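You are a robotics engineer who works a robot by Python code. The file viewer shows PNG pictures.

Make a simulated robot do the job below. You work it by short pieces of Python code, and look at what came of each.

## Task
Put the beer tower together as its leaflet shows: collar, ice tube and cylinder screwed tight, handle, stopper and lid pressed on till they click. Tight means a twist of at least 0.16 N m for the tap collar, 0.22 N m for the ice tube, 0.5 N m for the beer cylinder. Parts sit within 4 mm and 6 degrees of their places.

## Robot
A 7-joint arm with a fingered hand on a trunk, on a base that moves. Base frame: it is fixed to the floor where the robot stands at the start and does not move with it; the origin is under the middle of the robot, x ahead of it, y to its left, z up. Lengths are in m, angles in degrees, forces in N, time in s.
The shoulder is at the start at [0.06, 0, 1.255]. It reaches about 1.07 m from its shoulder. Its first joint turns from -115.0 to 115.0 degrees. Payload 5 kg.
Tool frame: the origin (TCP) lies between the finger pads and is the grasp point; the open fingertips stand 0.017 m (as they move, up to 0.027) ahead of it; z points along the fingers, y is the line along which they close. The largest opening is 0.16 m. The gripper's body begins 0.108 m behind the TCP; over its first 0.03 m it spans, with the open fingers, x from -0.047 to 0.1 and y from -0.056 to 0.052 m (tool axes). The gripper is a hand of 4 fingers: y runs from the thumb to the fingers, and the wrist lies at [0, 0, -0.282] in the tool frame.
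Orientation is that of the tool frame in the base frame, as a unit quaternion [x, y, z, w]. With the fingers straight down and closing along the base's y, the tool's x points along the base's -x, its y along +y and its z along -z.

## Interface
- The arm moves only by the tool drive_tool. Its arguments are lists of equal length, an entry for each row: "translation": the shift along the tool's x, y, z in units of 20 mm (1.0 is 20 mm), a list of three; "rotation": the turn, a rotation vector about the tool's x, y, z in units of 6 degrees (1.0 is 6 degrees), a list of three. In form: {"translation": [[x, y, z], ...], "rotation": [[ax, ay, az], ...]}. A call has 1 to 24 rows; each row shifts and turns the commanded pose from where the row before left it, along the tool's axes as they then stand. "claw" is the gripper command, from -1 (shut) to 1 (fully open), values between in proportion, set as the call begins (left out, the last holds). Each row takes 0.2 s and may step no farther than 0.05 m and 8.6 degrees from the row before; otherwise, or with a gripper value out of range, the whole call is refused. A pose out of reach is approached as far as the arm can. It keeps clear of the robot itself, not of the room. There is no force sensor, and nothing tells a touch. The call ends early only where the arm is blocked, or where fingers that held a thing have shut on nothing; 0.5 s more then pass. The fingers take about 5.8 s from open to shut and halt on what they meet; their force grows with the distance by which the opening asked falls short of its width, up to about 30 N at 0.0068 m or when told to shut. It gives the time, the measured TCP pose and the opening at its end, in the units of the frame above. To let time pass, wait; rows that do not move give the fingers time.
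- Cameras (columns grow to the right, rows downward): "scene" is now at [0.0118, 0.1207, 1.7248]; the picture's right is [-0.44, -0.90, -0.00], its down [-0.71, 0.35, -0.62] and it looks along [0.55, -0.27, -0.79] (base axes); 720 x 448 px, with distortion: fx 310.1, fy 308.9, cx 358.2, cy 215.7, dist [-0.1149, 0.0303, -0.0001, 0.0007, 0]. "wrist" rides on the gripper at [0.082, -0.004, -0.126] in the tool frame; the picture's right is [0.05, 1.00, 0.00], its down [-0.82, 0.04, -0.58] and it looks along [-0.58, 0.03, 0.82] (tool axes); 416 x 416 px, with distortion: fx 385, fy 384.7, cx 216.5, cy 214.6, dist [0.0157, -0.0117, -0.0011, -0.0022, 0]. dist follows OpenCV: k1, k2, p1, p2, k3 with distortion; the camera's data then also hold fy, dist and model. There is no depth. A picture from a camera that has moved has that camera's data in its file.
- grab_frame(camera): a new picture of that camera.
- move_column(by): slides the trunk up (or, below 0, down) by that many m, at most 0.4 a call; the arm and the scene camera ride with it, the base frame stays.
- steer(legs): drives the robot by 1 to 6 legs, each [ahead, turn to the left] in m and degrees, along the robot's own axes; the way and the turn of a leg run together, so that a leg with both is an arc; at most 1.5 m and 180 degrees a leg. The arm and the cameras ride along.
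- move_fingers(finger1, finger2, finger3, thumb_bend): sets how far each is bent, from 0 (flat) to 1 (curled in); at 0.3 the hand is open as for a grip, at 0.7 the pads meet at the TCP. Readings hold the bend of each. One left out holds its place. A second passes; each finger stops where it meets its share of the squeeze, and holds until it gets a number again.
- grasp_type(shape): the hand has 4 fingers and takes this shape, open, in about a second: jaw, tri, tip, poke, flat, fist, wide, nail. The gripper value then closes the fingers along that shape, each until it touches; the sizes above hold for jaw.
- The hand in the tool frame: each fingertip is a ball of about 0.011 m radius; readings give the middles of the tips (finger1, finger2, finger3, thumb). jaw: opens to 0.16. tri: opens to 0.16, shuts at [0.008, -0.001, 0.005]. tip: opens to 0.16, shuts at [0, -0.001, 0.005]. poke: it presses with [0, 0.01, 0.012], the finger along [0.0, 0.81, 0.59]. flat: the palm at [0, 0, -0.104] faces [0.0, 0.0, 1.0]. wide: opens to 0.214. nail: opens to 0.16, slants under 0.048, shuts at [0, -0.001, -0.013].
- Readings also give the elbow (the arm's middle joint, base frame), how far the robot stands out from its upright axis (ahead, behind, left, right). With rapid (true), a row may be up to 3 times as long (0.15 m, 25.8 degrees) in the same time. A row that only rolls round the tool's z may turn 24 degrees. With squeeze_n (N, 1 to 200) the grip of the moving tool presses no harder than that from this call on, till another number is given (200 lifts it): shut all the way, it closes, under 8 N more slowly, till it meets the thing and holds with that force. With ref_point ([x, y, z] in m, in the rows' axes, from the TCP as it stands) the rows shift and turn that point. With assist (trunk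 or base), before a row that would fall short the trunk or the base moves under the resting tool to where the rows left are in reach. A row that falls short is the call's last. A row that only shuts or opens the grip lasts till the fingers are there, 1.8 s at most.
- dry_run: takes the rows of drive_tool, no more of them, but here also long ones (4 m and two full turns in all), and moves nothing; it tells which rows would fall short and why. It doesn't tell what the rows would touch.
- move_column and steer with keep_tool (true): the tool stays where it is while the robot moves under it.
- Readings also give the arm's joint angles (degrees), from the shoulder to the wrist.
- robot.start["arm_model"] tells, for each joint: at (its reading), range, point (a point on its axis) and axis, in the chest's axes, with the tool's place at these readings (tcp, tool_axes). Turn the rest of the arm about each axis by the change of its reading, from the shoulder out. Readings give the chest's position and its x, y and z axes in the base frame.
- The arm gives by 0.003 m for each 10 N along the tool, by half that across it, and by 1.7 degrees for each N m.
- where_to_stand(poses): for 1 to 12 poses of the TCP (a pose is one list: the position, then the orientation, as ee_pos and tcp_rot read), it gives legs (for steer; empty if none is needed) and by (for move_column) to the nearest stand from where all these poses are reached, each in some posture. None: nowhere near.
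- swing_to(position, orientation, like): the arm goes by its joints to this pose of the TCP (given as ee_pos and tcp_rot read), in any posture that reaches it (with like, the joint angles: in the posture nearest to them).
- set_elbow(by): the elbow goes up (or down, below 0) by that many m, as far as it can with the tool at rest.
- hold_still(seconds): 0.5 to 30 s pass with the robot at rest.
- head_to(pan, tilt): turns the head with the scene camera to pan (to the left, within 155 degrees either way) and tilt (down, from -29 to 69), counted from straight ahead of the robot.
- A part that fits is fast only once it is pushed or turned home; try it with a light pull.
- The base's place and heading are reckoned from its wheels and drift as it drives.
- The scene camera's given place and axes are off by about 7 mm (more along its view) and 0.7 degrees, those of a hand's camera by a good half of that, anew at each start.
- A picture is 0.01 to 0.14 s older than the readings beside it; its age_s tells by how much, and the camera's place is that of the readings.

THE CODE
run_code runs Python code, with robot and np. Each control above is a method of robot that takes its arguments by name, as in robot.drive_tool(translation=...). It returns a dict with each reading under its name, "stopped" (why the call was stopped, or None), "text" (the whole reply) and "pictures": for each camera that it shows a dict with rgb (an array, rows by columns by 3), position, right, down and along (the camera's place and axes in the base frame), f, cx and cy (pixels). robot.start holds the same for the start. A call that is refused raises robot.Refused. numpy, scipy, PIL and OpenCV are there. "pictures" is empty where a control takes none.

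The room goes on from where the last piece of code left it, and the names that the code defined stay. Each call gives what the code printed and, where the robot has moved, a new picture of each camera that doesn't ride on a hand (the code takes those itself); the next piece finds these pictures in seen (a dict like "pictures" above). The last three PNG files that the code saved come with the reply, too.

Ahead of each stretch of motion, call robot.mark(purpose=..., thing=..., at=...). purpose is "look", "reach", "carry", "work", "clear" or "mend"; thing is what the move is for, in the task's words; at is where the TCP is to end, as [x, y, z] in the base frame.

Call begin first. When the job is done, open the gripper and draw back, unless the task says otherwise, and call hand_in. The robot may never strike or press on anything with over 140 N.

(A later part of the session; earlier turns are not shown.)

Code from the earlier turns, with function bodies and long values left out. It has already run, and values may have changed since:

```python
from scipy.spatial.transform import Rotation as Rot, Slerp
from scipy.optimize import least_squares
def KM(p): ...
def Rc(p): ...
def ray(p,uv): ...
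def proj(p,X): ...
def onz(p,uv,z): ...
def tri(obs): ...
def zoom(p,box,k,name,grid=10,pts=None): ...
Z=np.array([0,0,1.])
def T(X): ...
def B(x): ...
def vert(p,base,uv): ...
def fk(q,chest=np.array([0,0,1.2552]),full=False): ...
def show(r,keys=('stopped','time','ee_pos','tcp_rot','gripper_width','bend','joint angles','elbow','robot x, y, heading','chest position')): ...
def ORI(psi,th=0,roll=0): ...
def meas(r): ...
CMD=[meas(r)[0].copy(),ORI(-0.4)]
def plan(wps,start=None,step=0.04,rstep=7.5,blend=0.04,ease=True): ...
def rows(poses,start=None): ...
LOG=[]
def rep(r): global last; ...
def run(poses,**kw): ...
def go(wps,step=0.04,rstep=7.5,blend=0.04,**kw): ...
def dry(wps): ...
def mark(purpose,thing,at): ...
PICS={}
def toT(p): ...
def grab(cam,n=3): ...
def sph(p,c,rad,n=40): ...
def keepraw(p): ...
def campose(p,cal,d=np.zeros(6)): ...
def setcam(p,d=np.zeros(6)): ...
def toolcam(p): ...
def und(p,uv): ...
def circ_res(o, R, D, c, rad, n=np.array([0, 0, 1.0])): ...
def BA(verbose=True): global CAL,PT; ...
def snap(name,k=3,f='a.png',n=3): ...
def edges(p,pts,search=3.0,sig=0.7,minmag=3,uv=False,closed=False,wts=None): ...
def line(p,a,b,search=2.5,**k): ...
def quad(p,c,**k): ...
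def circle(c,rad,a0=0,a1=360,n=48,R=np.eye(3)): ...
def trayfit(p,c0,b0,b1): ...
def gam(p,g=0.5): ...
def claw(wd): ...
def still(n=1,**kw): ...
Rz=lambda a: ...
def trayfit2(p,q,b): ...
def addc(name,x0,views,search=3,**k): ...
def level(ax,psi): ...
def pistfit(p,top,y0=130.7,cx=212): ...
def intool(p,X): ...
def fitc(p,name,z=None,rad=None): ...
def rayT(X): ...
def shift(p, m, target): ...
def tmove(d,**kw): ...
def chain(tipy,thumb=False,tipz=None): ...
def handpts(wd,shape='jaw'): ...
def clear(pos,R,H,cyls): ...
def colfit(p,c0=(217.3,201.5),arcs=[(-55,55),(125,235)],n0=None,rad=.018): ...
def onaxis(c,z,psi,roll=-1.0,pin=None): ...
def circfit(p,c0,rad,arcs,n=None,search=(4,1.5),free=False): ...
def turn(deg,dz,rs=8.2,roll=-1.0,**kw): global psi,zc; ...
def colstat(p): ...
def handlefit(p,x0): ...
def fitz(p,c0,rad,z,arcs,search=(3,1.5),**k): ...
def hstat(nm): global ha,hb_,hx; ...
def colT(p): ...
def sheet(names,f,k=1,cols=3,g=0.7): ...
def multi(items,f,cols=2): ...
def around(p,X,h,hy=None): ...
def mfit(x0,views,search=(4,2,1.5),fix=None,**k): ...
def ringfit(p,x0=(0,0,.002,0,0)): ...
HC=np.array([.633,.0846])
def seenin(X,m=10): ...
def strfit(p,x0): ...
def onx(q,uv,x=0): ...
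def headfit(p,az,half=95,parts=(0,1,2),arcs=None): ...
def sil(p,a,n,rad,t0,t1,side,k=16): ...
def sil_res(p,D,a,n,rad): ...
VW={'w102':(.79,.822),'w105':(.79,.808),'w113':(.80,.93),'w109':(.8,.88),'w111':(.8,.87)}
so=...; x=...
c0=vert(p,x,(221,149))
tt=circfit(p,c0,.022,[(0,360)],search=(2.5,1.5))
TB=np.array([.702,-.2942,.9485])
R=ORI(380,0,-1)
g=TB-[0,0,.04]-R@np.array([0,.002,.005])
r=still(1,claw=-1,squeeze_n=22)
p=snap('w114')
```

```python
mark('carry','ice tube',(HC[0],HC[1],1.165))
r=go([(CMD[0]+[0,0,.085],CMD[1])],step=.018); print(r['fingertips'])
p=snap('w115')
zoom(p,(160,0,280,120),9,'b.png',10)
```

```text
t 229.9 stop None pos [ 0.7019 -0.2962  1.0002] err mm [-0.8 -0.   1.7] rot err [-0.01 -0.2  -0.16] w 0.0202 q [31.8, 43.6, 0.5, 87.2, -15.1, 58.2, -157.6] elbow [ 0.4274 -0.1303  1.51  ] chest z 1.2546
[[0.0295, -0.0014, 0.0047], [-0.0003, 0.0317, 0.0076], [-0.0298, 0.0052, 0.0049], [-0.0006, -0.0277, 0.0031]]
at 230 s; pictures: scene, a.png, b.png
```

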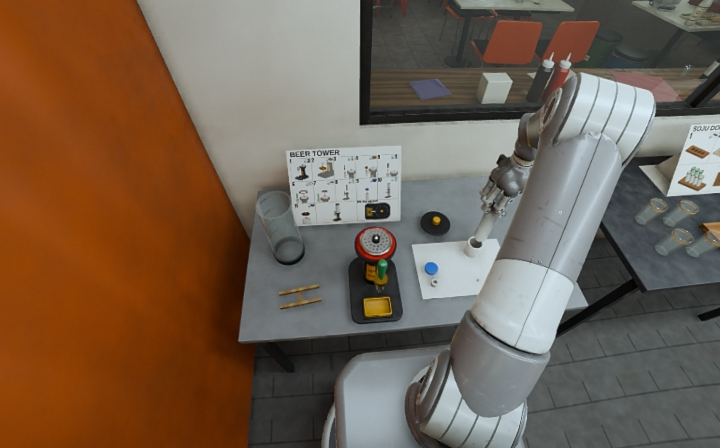

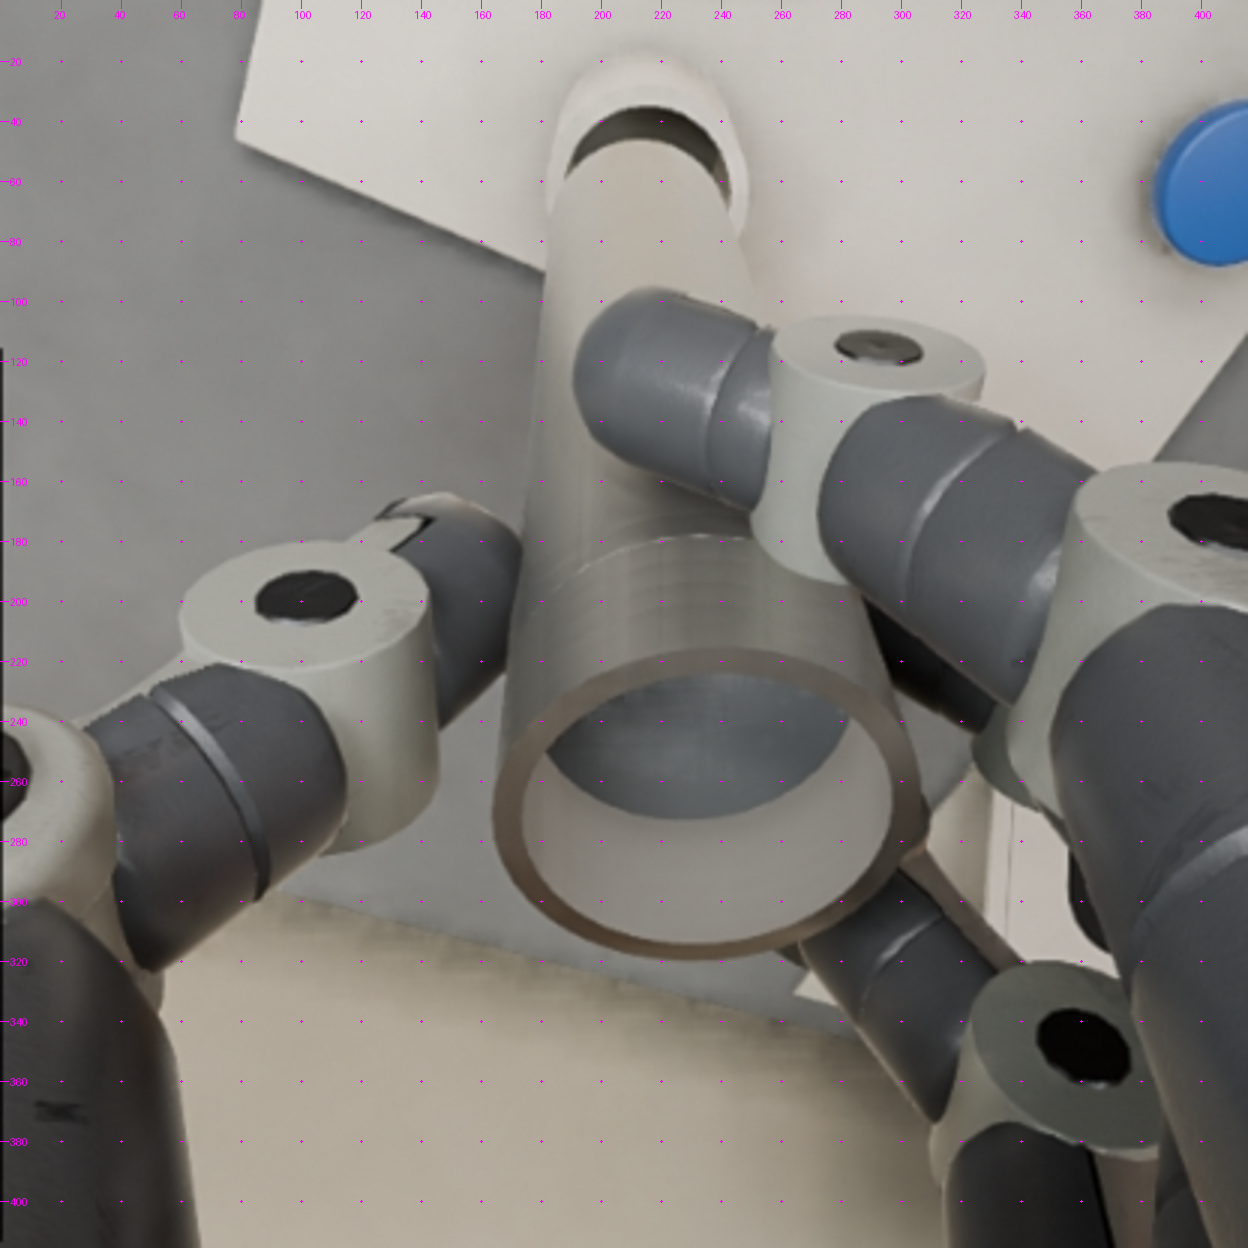

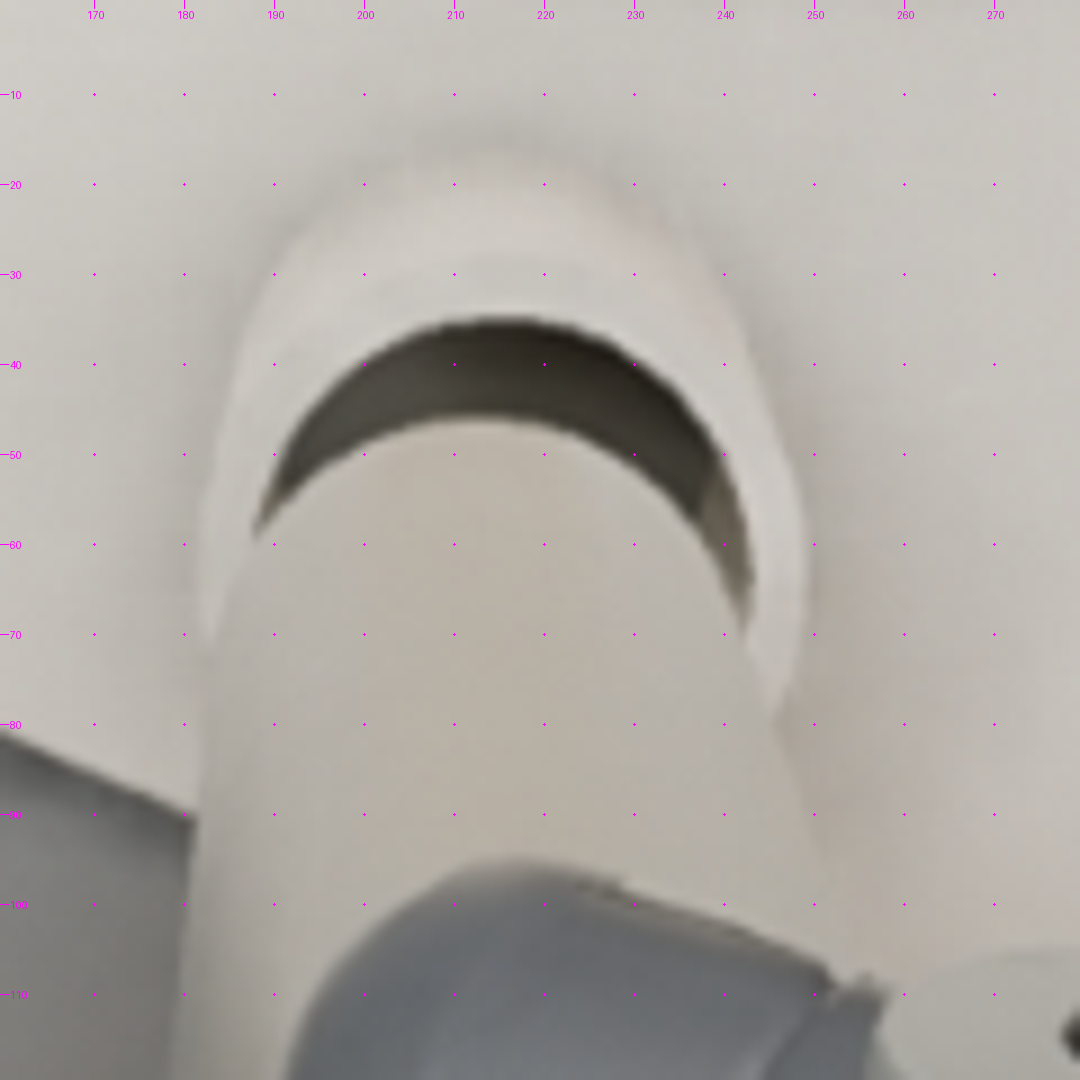

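```python
def tubefit(p,x0,L=None,sr0=4,show=None,side=(.085,.21)):
    q=toolcam(p); x=np.array(x0,float); fr=lambda x: Rot.from_rotvec([x[3],x[4],0]).as_matrix()
    if L: x[5]=L
    for sr in(sr0,2,1.5):
        Rr=fr(x); n=Rr[:,2]; E=[]
        for rad,k,arcs in((.022,0,[(-80,70),(170,280)]),(.019,0,[(-180,180)]),(.022,1,[(-65,70)])):
            e=np.vstack([edges(q,circle(x[:3]+k*x[5]*n,rad,a,b,max(4,int((b-a)/(4 if k else 12))),Rr),sr if k else min(sr,3),minmag=2) for a,b in arcs]); E.append((rad,k,und(q,e)))
        e=np.vstack([edges(q,sil(q,x[:3],n,.022,*side,-1),sr,minmag=2),edges(q,sil(q,x[:3],n,.022,.15,.21,1,6),sr,minmag=2)]); DS=und(q,e)
        f=lambda y:np.concatenate([circ_res(q['position'],Rc(q),D,y[:3]+k*y[5]*fr(y)[:,2],rad,fr(y)[:,2]) for rad,k,D in E]+[sil_res(q,DS,y[:3],fr(y)[:,2],.022),[(y[5]-(L or .22))*(1e5 if L else 1)]])
        so=least_squares(f,x,x_scale=1e-3,loss='cauchy',f_scale=.5); x=so.x
    n=fr(x)[:,2]; print('tube top',x[:3],'tilt',np.degrees(x[3:5]),'L',x[5].round(4),'bottom',x[:3]+x[5]*n,np.median(np.abs(so.fun)).round(2),len(so.fun))
    if show: zoom(q,(140,0,330,330),4,show,20,np.vstack([circle(x,.022,n=24,R=fr(x)),circle(x[:3]+x[5]*n,.022,n=24,R=fr(x)),sil(q,x[:3],n,.022,0,x[5],1),sil(q,x[:3],n,.022,0,x[5],-1)]))
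    return x,n
tx,tn=tubefit(p,[0,.0045,-.034,.03,0,.22],show='a.png'); tx,tn=tubefit(p,tx,.22)
s=grab('scene'); tp,tR=p['tool']; bw=tp+tR@(tx[:3]+.22*tn); print(bw)
zoom(s,(455,180,520,265),12,'b.png',10,np.vstack([circle(bw,.022,n=16),circle([.702,-.2942,.786],.028,n=16)]))
```

```text
tube top [ 0.0008  0.0047 -0.0342] tilt [ 2.2799 -0.1316] L 0.2058 bottom [ 0.0003 -0.0035  0.1714] 0.12 77
tube top [ 0.001   0.0044 -0.0345] tilt [ 2.0514 -0.8381] L 0.22 bottom [-0.0022 -0.0035  0.1853] 0.38 79
[ 0.7055 -0.2973  0.814 ]
at 230 s; pictures: a.png, b.png
```

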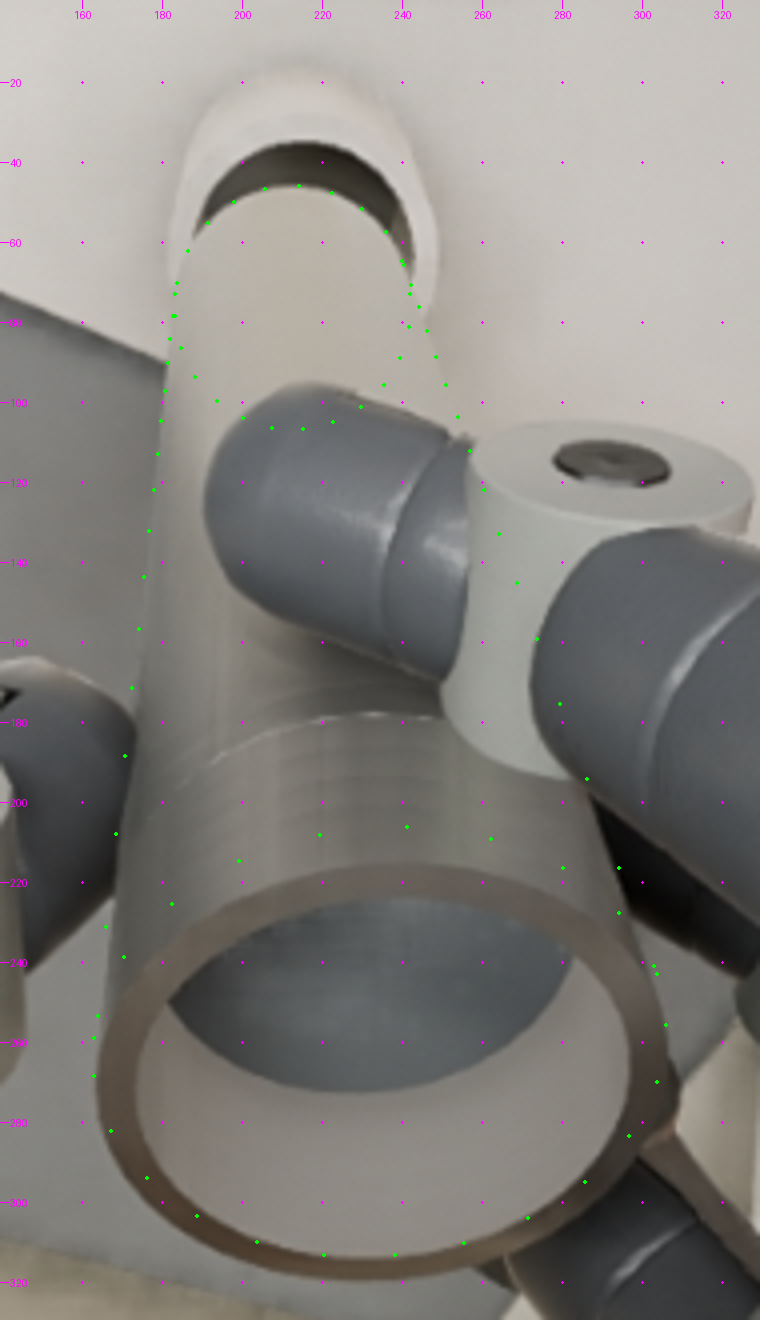

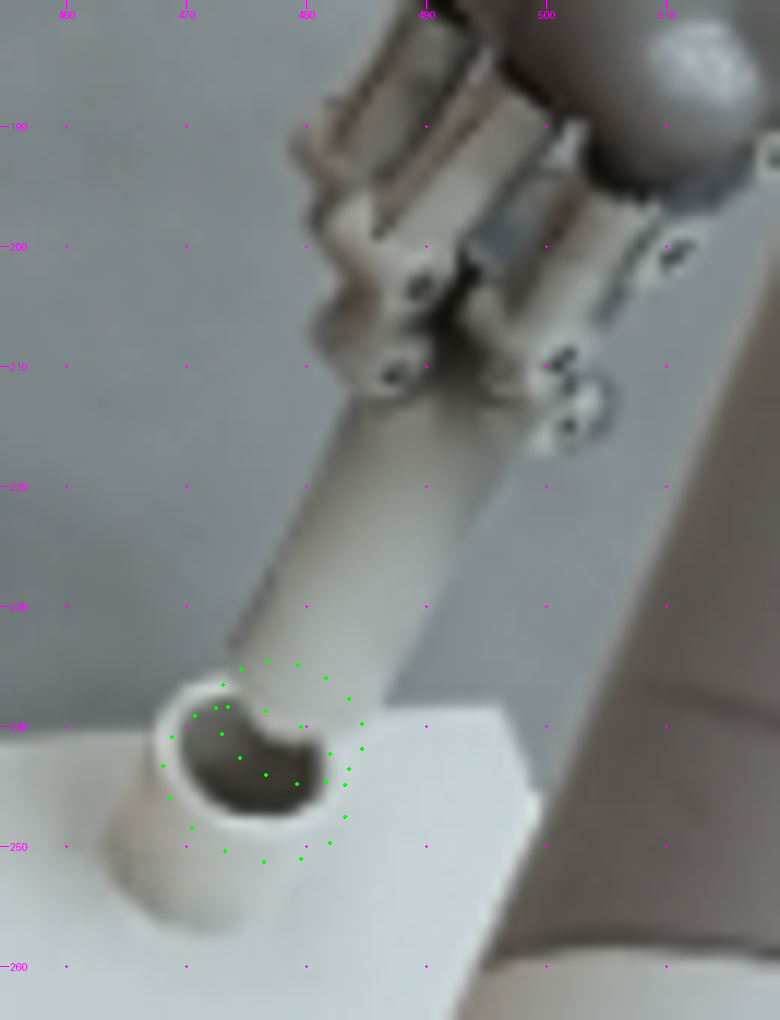

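```python
tx,tn=tubefit(p,[-.0003,.0047,-.037,.038,0,.21],show='a.png'); 
for L in(.2,.21,.22): tubefit(p,tx,L)
tubefit(PICS['w114'],[-.0003,.0035,-.037,.02,0,.22],.22)
# scene camera: offset from the cup rim
q=dict(s); print(proj(s,[.702,-.2942,.786]), proj(s,[.702,-.2942,.728]))
sh=proj(s,[.702,-.2942,.786])[0]-np.array([475.3,242.3]); print(sh)
bw=tp+tR@(tx[:3]+tx[5]*tn)
e=-(bw-s['position']); e[2]=0; e/=np.linalg.norm(e)
print(vert(s,bw+.022*e,np.array([476,240.3])+sh), tp+tR@tx[:3])
```

```text
tube top [-0.0012  0.0051 -0.0355] tilt [2.4284 0.6124] L 0.2038 bottom [ 0.001  -0.0036  0.1681] 0.08 106
tube top [-0.0011  0.005  -0.0356] tilt [2.4463 0.7969] L 0.2 bottom [ 0.0017 -0.0035  0.1642] 0.11 106
tube top [-0.0013  0.0051 -0.0353] tilt [2.359  0.3156] L 0.21 bottom [-0.0001 -0.0036  0.1745] 0.15 105
tube top [-0.0015  0.0051 -0.0351] tilt [ 2.3011 -0.1211] L 0.22 bottom [-0.002  -0.0038  0.1848] 0.27 106
tube top [-0.0004  0.0037 -0.0362] tilt [1.2541 0.7853] L 0.22 bottom [ 0.0026 -0.0011  0.1837] 0.21 104
[[475.7642 244.7965]] [[471.1738 253.0603]]
[0.4642 2.4965]
[ 0.6884 -0.2813  0.822 ] [ 0.7022 -0.2928  1.0349]
at 230 s; pictures: a.png
```

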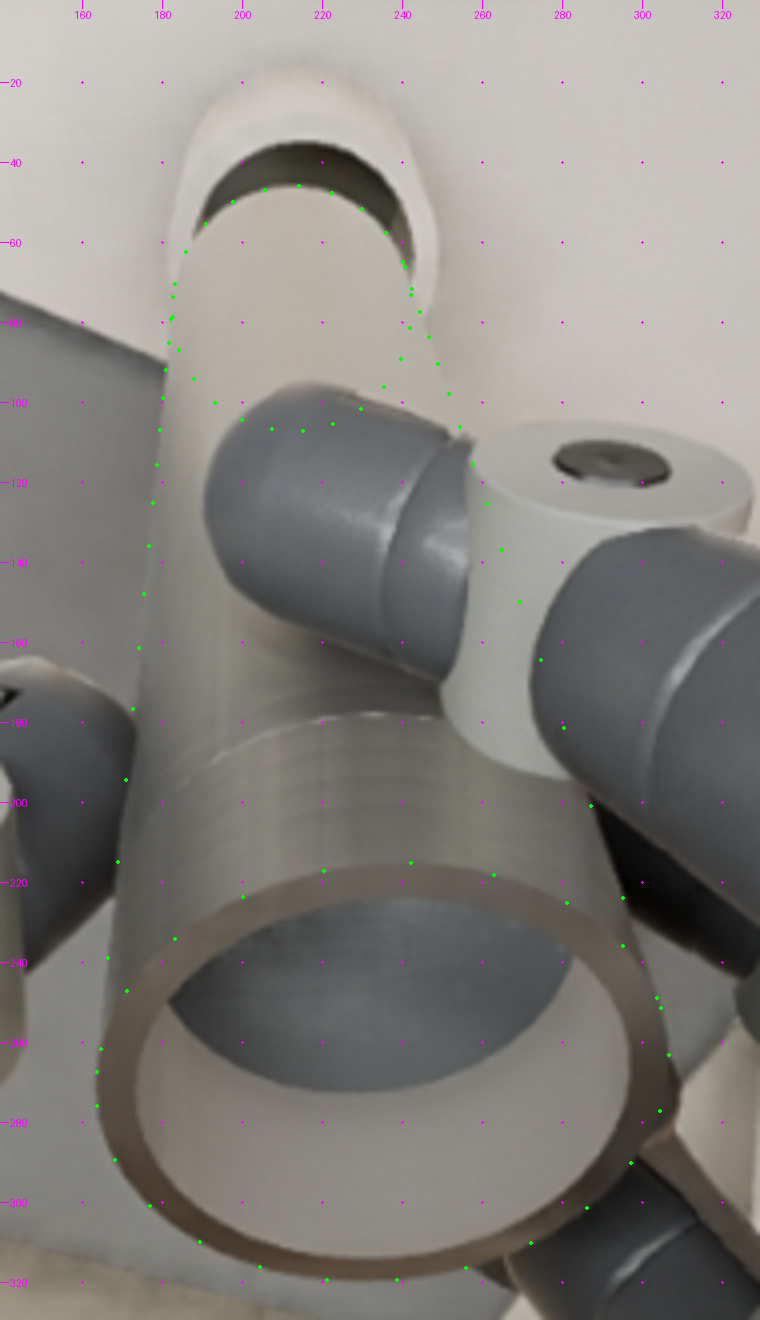

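```python
tx,tn=tubefit(p,tx,.205)
bt=tx[:3]+.22*tn
R=level(tn,425)
wps=[(np.array([.695,-.25,.97])-level(tn,392)@bt,level(tn,392)),(np.array([.648,-.02,1.025])-level(tn,417)@bt,level(tn,417)),(np.r_[HC,1.02]-R@bt,R),(np.r_[HC,.996]-R@bt,R)]
dry(wps)
r=go(wps,step=.034,blend=.08); print(r['fingertips'],r["joints allow a turn about the tool's z of"])
p=snap('w116'); zoom(p,(130,0,290,130),8,'b.png',10)
tx,tn=tubefit(p,tx)
```

```text
tube top [-0.0012  0.0051 -0.0355] tilt [2.4195 0.5532] L 0.205 bottom [ 0.0008 -0.0036  0.1693] 0.07 105
every row is in reach
fingertips at the last pose, as now bent (base frame): [[0.588, -0.213, 1.175], [0.589, -0.169, 1.175], [0.63, -0.17, 1.176], [0.628, -0.215, 1.176]]
t 233.8 stop None pos [0.6362 0.0824 1.1814] err mm [0.3 0.  1.1] rot err [-0.07 -0.17 -0.38] w 0.0205 q [13.9, 11.5, 22.6, 109.9, -23.0, 71.8, -165.1] elbow [0.2879 0.0101 1.6239] chest z 1.2545
[[0.0301, -0.0007, 0.0049], [0.0004, 0.0327, 0.0079], [-0.0308, 0.0067, 0.0053], [-0.0006, -0.0277, 0.0031]] [340.0, -10.0]
tube top [-0.0013  0.0057 -0.0354] tilt [2.7629 0.6155] L 0.2041 bottom [ 0.0009 -0.0041  0.1684] 0.07 106
at 234 s; pictures: scene, a.png, b.png
```

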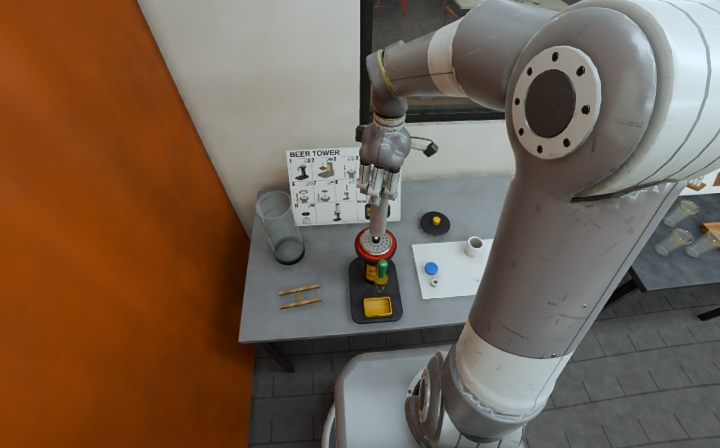

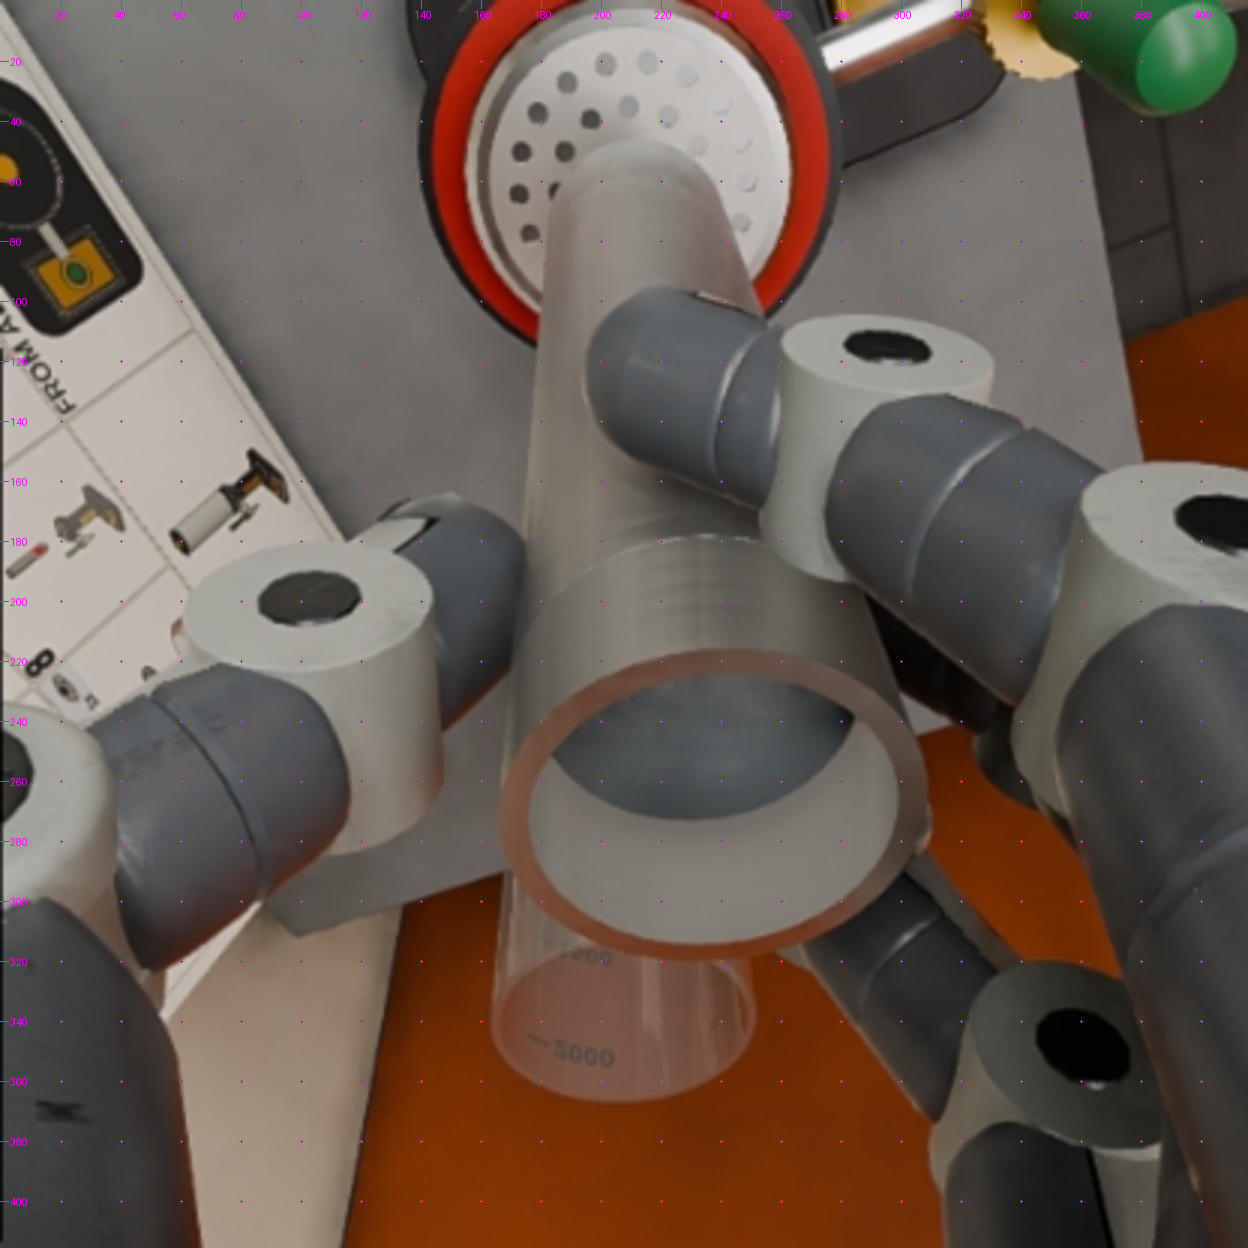

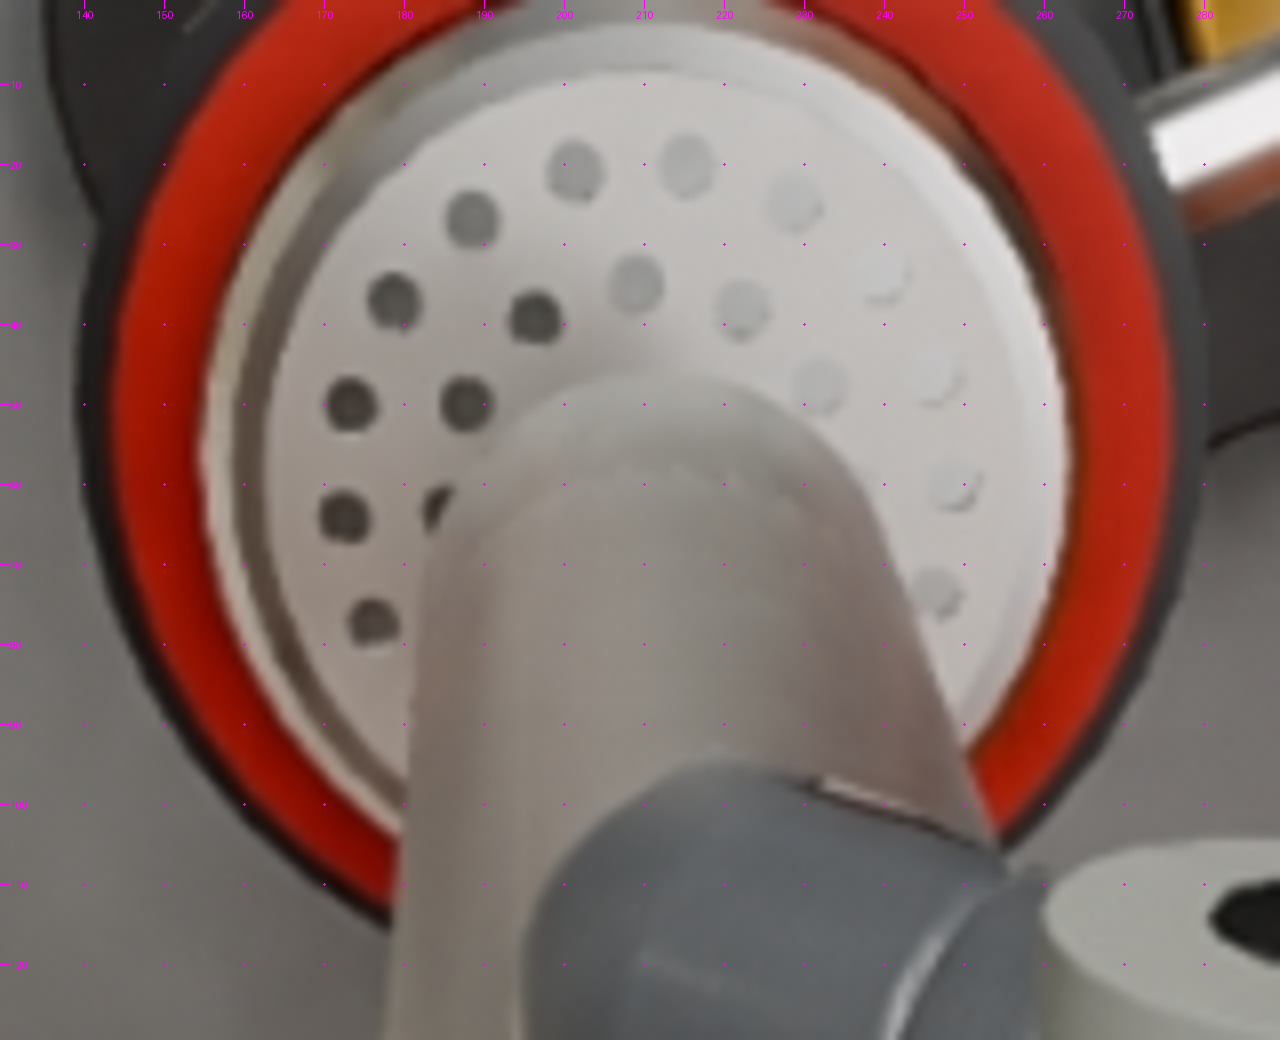

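```python
def headfit2(p,az,zfix=None):
    G=[(.044,0.,[(az-120,az+120)]),(.047,-.003,[(az-125,az-30),(az+30,az+125)]),(.062,-.016,[(az-140,az-95),(az+75,az+140)])]; x=np.r_[HC,.962]
    for sr in(2.5,1.5,1.2):
        E=[]
        for rad,dz,ar in G:
            e=np.vstack([edges(p,circle(x+[0,0,dz],rad,a,b,max(4,int((b-a)/5))),sr,minmag=3) for a,b in ar])
            if len(e): E.append((rad,dz,und(p,e)))
        so=least_squares(lambda y:np.concatenate([circ_res(p['position'],Rc(p),D,y+[0,0,dz],rad) for rad,dz,D in E]+[[(y[2]-.962)*(1e5 if zfix else 0)]]),x,x_scale=1e-3,loss='cauchy',f_scale=.5); x=so.x
    print('head',x,np.median(np.abs(so.fun)).round(2),len(so.fun)); return x
hx=headfit2(p,245); hx=headfit2(p,245,True)
tp,tR=p['tool']
for L in(.2,.205,.21,.215,.22):
    t2,n2=tubefit(p,tx,L); print('   ',L,tp+tR@(t2[:3]+L*n2)-hx,tp+tR@t2[:3]-hx)
s=grab('scene',8)
bw=tp+tR@(tx[:3]+tx[5]*tn)
zoom(s,(350,195,405,265),16,'a.png',10,np.vstack([circle(bw,.022,n=16),circle([*hx[:2],.95],.057,n=24),[[*hx[:2],.987]],sil(s,bw,-tR@tn,.022,0,.12,1,8),sil(s,bw,-tR@tn,.022,0,.12,-1,8)]))
zoom(s,(350,195,405,265),16,'b.png',0)
```

```text
head [0.6339 0.0853 0.9608] 0.09 106
head [0.6338 0.0851 0.962 ] 0.12 106
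tube top [-0.0012  0.0057 -0.0355] tilt [2.8032 0.8079] L 0.2 bottom [ 0.0016 -0.004   0.1642] 0.16 105
    0.2 [-0.0001 -0.0019  0.0546] [-0.0016  0.      0.2546]
tube top [-0.0013  0.0057 -0.0354] tilt [2.7535 0.5722] L 0.205 bottom [ 0.0007 -0.0041  0.1694] 0.08 106
    0.205 [ 0.0002 -0.001   0.0495] [-0.0015  0.0001  0.2545]
tube top [-0.0014  0.0058 -0.0353] tilt [2.7129 0.3473] L 0.21 bottom [-0.0002 -0.0042  0.1745] 0.15 106
    0.21 [ 0.0005 -0.0001  0.0443] [-0.0015  0.0003  0.2543]
tube top [-0.0016  0.0058 -0.0351] tilt [2.6855 0.1214] L 0.215 bottom [-0.0011 -0.0043  0.1797] 0.22 105
    0.215 [0.0008 0.0008 0.0392] [-0.0015  0.0004  0.2542]
tube top [-0.0013  0.0058 -0.0354] tilt [2.7748 0.5586] L 0.22 bottom [ 0.0008 -0.0049  0.1844] 0.1 101
    0.22 [ 0.0004 -0.001   0.0345] [-0.0015  0.0001  0.2544]
at 234 s; pictures: a.png, b.png
```

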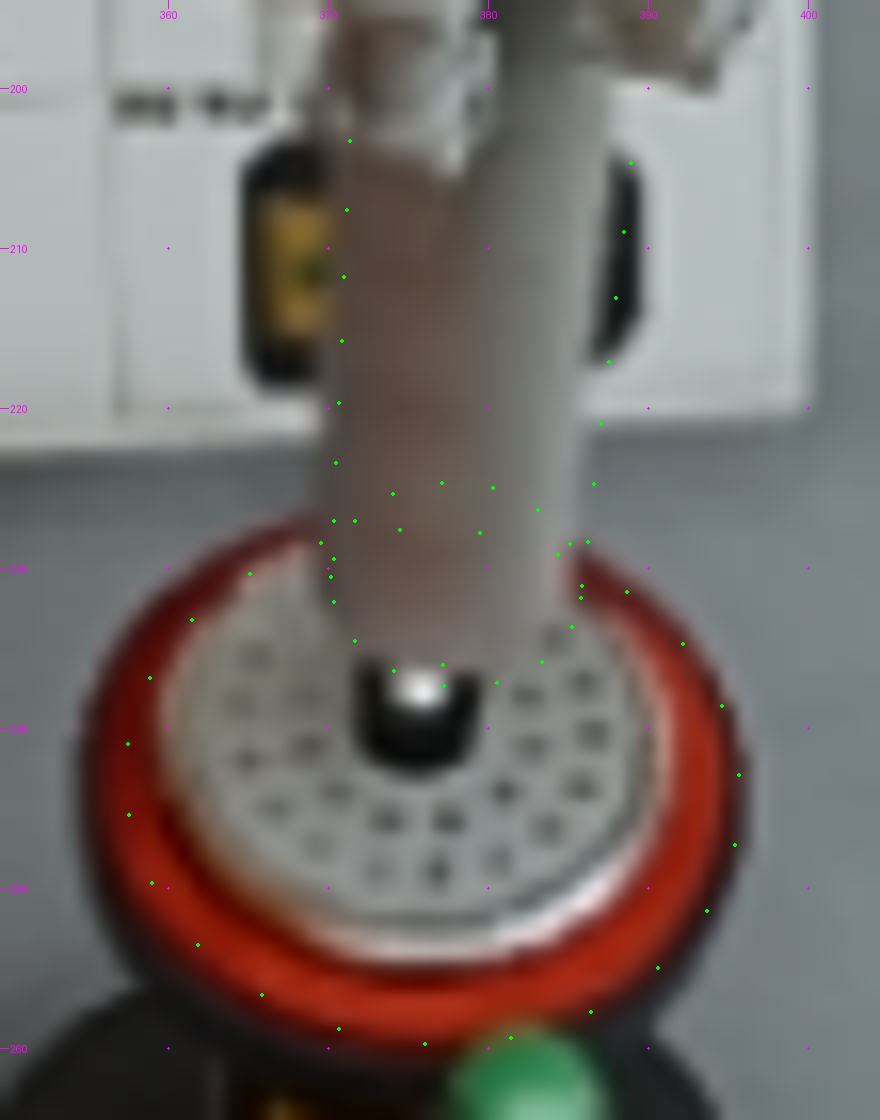

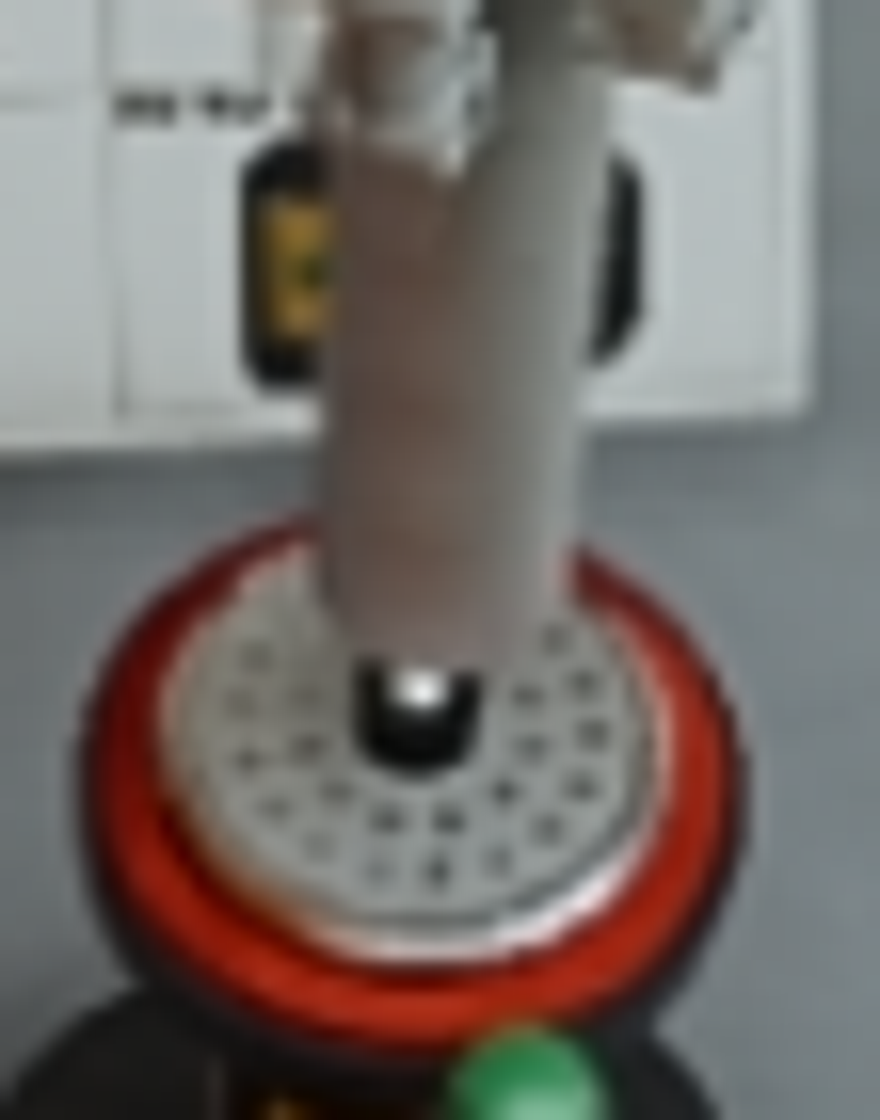

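```python
def shifted(s,d): q=dict(s); q['cx']=s['cx']+d[0]; q['cy']=s['cy']+d[1]; return q
def scenecal(s,hx,d0=(-1,-.5)):
    d=np.array(d0,float)
    G=[(.057,.95,[(35,150),(210,325)]),(.047,.959,[(110,250)]),(.062,.946,[(50,95),(265,310)])]
    for sr in(1.5,1.2):
        q=shifted(s,d); E=[(rad,z,np.vstack([edges(q,circle([*hx[:2],z],rad,a,b,int((b-a)/5)),sr,sig=.5) for a,b in ar])) for rad,z,ar in G]
        so=least_squares(lambda y:np.concatenate([circ_res(s['position'],Rc(s),und(shifted(s,y[:2]),e),np.array([*hx[:2],z]),rad+y[2+i]*1e-3) for i,(rad,z,e) in enumerate(E)]+[y[2:]*1.0]),np.r_[d,0,0,0],loss='soft_l1',f_scale=.3); d=so.x[:2]
    print('scene shift',so.x,[len(e[2]) for e in E]); return shifted(s,d)
q=scenecal(s,hx); up=-tR@tn
for t0,t1 in((0,.015),(.015,.045),(.06,.11)):
    o=[]
    for sd in(1,-1):
        P=sil(q,bw,up,.022,t0,t1,sd,8); e=edges(q,P,1.75,sig=.5); uv=proj(q,P); k=np.polyfit(uv[:,1],uv[:,0],1); o.append(np.median(e[:,0]-np.polyval(k,e[:,1])) if len(e) else np.nan)
    print(t0,t1,np.round(o,2),'mean px',np.mean(o).round(2))
P=circle(bw,.022,150,200,8); print(edges(q,P,2,sig=.5)[:,1].round(1),proj(q,P)[:,1].round(1))
zoom(q,(350,195,405,265),16,'a.png',10,np.vstack([circle(bw,.022,n=16),circle([*hx[:2],.95],.057,n=24),[[*hx[:2],.987]],circle([*hx[:2],.9635],.012,n=12),sil(s,bw,up,.022,0,.12,1,8),sil(s,bw,up,.022,0,.12,-1,8)]))
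```

```text
scene shift [-1.095  -1.0643  1.1467  1.076   0.0367] [46, 28, 18]
0 0.015 [ 0.35 -0.29] mean px 0.03
0.015 0.045 [ 0.35 -0.23] mean px 0.06
0.06 0.11 [ 0.08 -0.26] mean px -0.09
[236.9 236.4 237.9 236.8 236.3 235.9] [235.7 236.  236.2 236.3 236.4 236.3 236.1 235.8]
at 234 s; pictures: a.png
```

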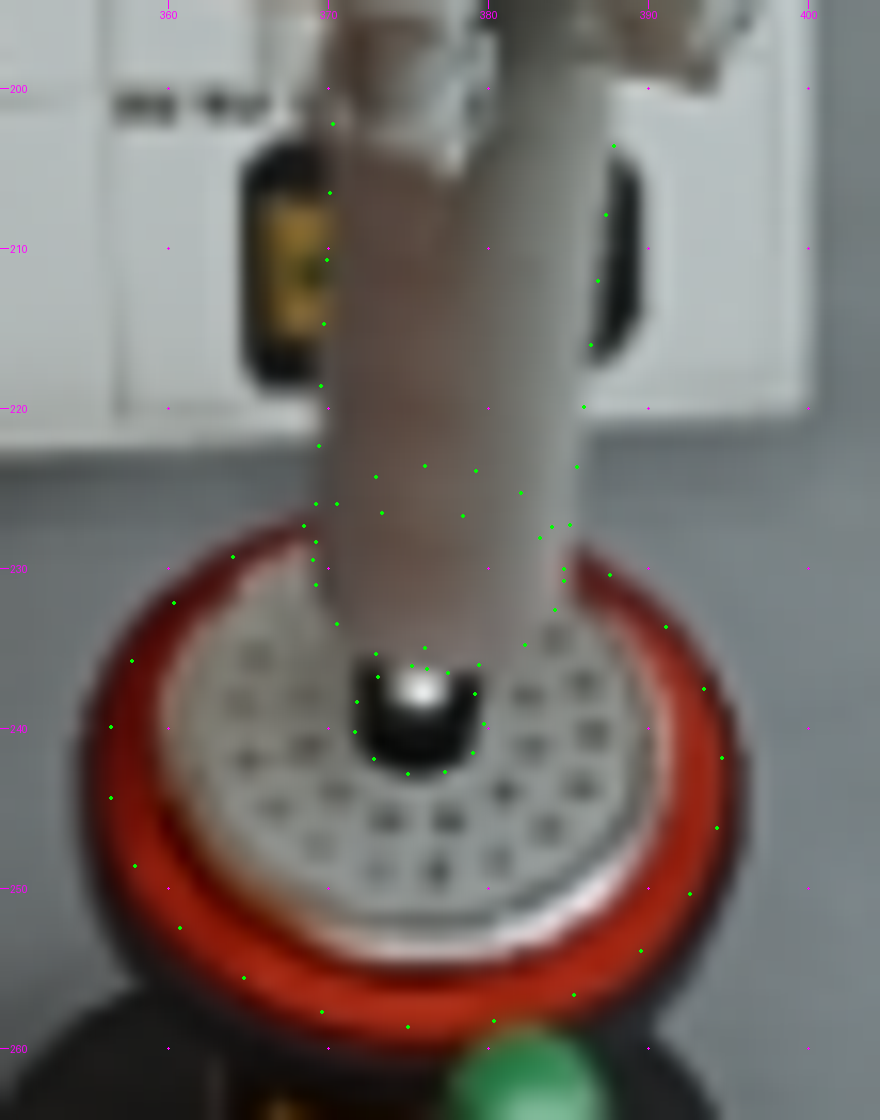

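```python
print(p['tool'][0]-CMD[0],np.degrees(Rot.from_matrix(p['tool'][1]@CMD[1].T).as_rotvec()))
CMD[0],CMD[1]=p['tool'][0].copy(),p['tool'][1].copy()
tx,tn=tubefit(p,tx,.2055)
AX=[tx[:3].copy(),tn.copy()]; cax=hx[:2].copy(); psi=425.; zc=(CMD[0]+CMD[1]@AX[0])[2]
def axpose(ps,z):
    R=level(AX[1],ps); return np.array([cax[0],cax[1],z])-R@AX[0],R
def screw(deg,dz,rs=8.2,**kw):
    global psi,zc
    n=int(np.ceil(abs(deg)/rs)); ps=[axpose(psi-deg*(i+1)/n,zc+dz*(i+1)/n) for i in range(n)]
    psi-=deg; zc+=dz; r=run(ps,**kw); print('psi',psi,'zc',round(zc,4),[f[1] for f in r['fingertips']],r.get("joints allow a turn about the tool's z of")); return r
def tubestate(name,f='a.png'):
    global tx,tn,p
    p=snap(name,f=f); tx,tn=tubefit(p,tx,.2055); h=headfit2(p,psi+180); tp,tR=p['tool']
    print('bottom-head',(tp+tR@(tx[:3]+.2055*tn)-h).round(4),'top-head',(tp+tR@tx[:3]-h).round(4),'top z',(tp+tR@tx[:3])[2].round(4),'pic err',((tp-CMD[0])*1e3).round(1),np.degrees(Rot.from_matrix(tR@CMD[1].T).as_rotvec()).round(2))
print(zc)
z1=.987+.22-.003
mark('carry','ice tube',axpose(psi,z1)[0])
r=go([axpose(psi,zc-.005),axpose(psi,z1)],step=.004,blend=.001); zc=z1
tubestate('w117')
```

```text
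[-0.      0.0001  0.0005] [-0.1533 -0.1846 -0.2623]
tube top [-0.0013  0.0058 -0.0354] tilt [2.7487 0.5492] L 0.2055 bottom [ 0.0006 -0.0041  0.1699] 0.08 106
1.2164461076459903
t 235.3 stop None pos [0.6368 0.0827 1.1682] err mm [-0.3  0.2 -0.2] rot err [ 0.37 -0.23  0.12] w 0.0207 q [14.0, 12.8, 22.5, 110.2, -22.5, 70.3, -165.3] elbow [0.2965 0.0124 1.6234] chest z 1.2545
tube top [-0.0014  0.0057 -0.0356] tilt [2.4826 0.733 ] L 0.2055 bottom [ 0.0012 -0.0032  0.1697] 0.11 105
head [0.6336 0.0853 0.9613] 0.08 106
bottom-head [-0.0002  0.0001  0.0382] top-head [ 0.0008 -0.0006  0.2437] top z 1.205 pic err [ 0.5 -0.3  0.7] [ 0.25 -0.04  0.16]
at 235 s; pictures: scene, a.png
```

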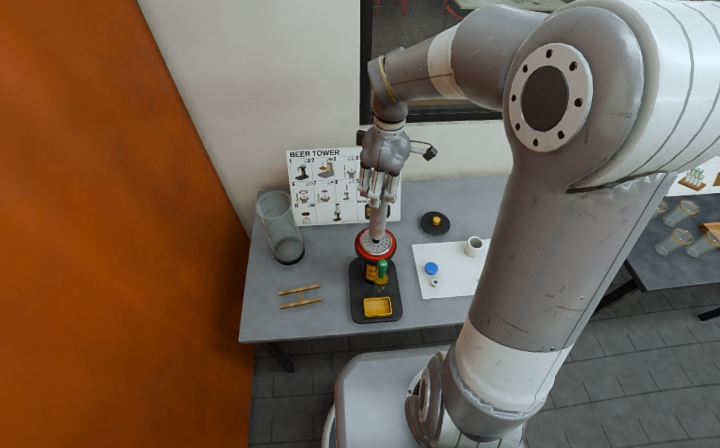

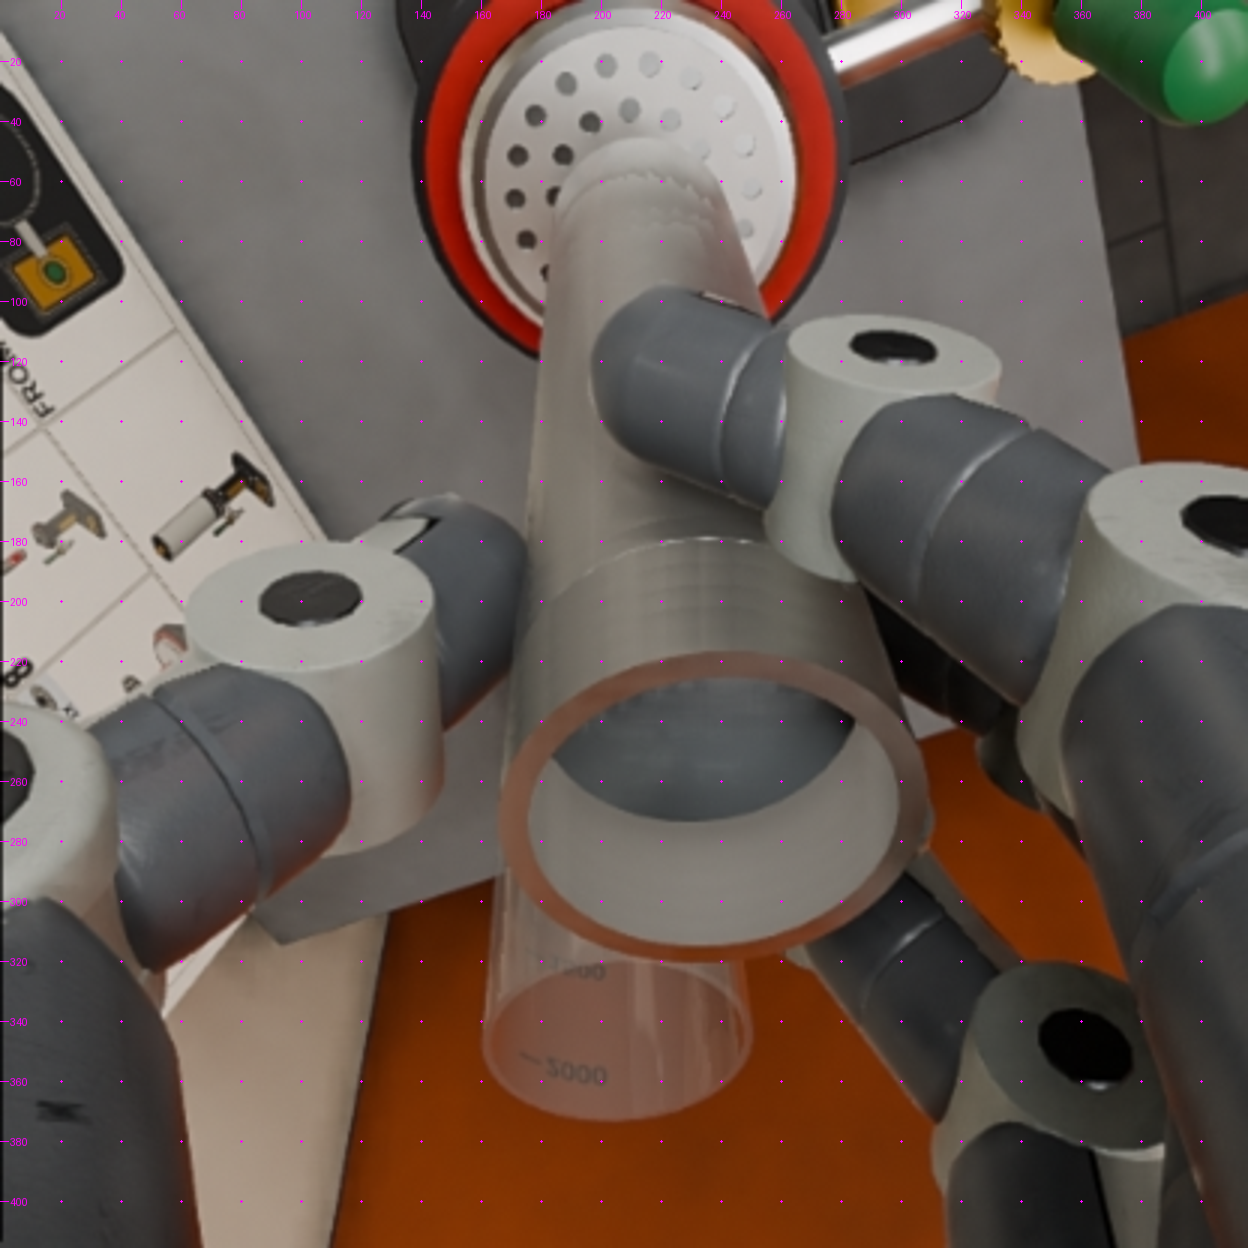

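```python
AX=[tx[:3].copy(),tn.copy()]
zc-=.006
r=go([axpose(psi,zc)],step=.003)
tubestate('w118')
s=grab('scene',8); zoom(s,(350,195,405,265),12,'b.png',0)
```

```text
t 236.1 stop None pos [0.6373 0.0837 1.1628] err mm [0.  1.2 0.7] rot err [0.23 0.   0.13] w 0.0209 q [13.9, 13.1, 22.5, 110.7, -22.3, 69.3, -164.8] elbow [0.3025 0.0129 1.6243] chest z 1.2546
tube top [-0.0015  0.006  -0.0358] tilt [2.7096 0.7872] L 0.2055 bottom [ 0.0013 -0.0038  0.1694] 0.1 105
head [0.6326 0.0845 0.9603] 0.1 106
bottom-head [0.0003 0.0003 0.033 ] top-head [0.     0.0002 0.2385] top z 1.1988 pic err [-1.1 -0.5  0.5] [0.2  0.12 0.19]
at 236 s; pictures: scene, a.png, b.png
```

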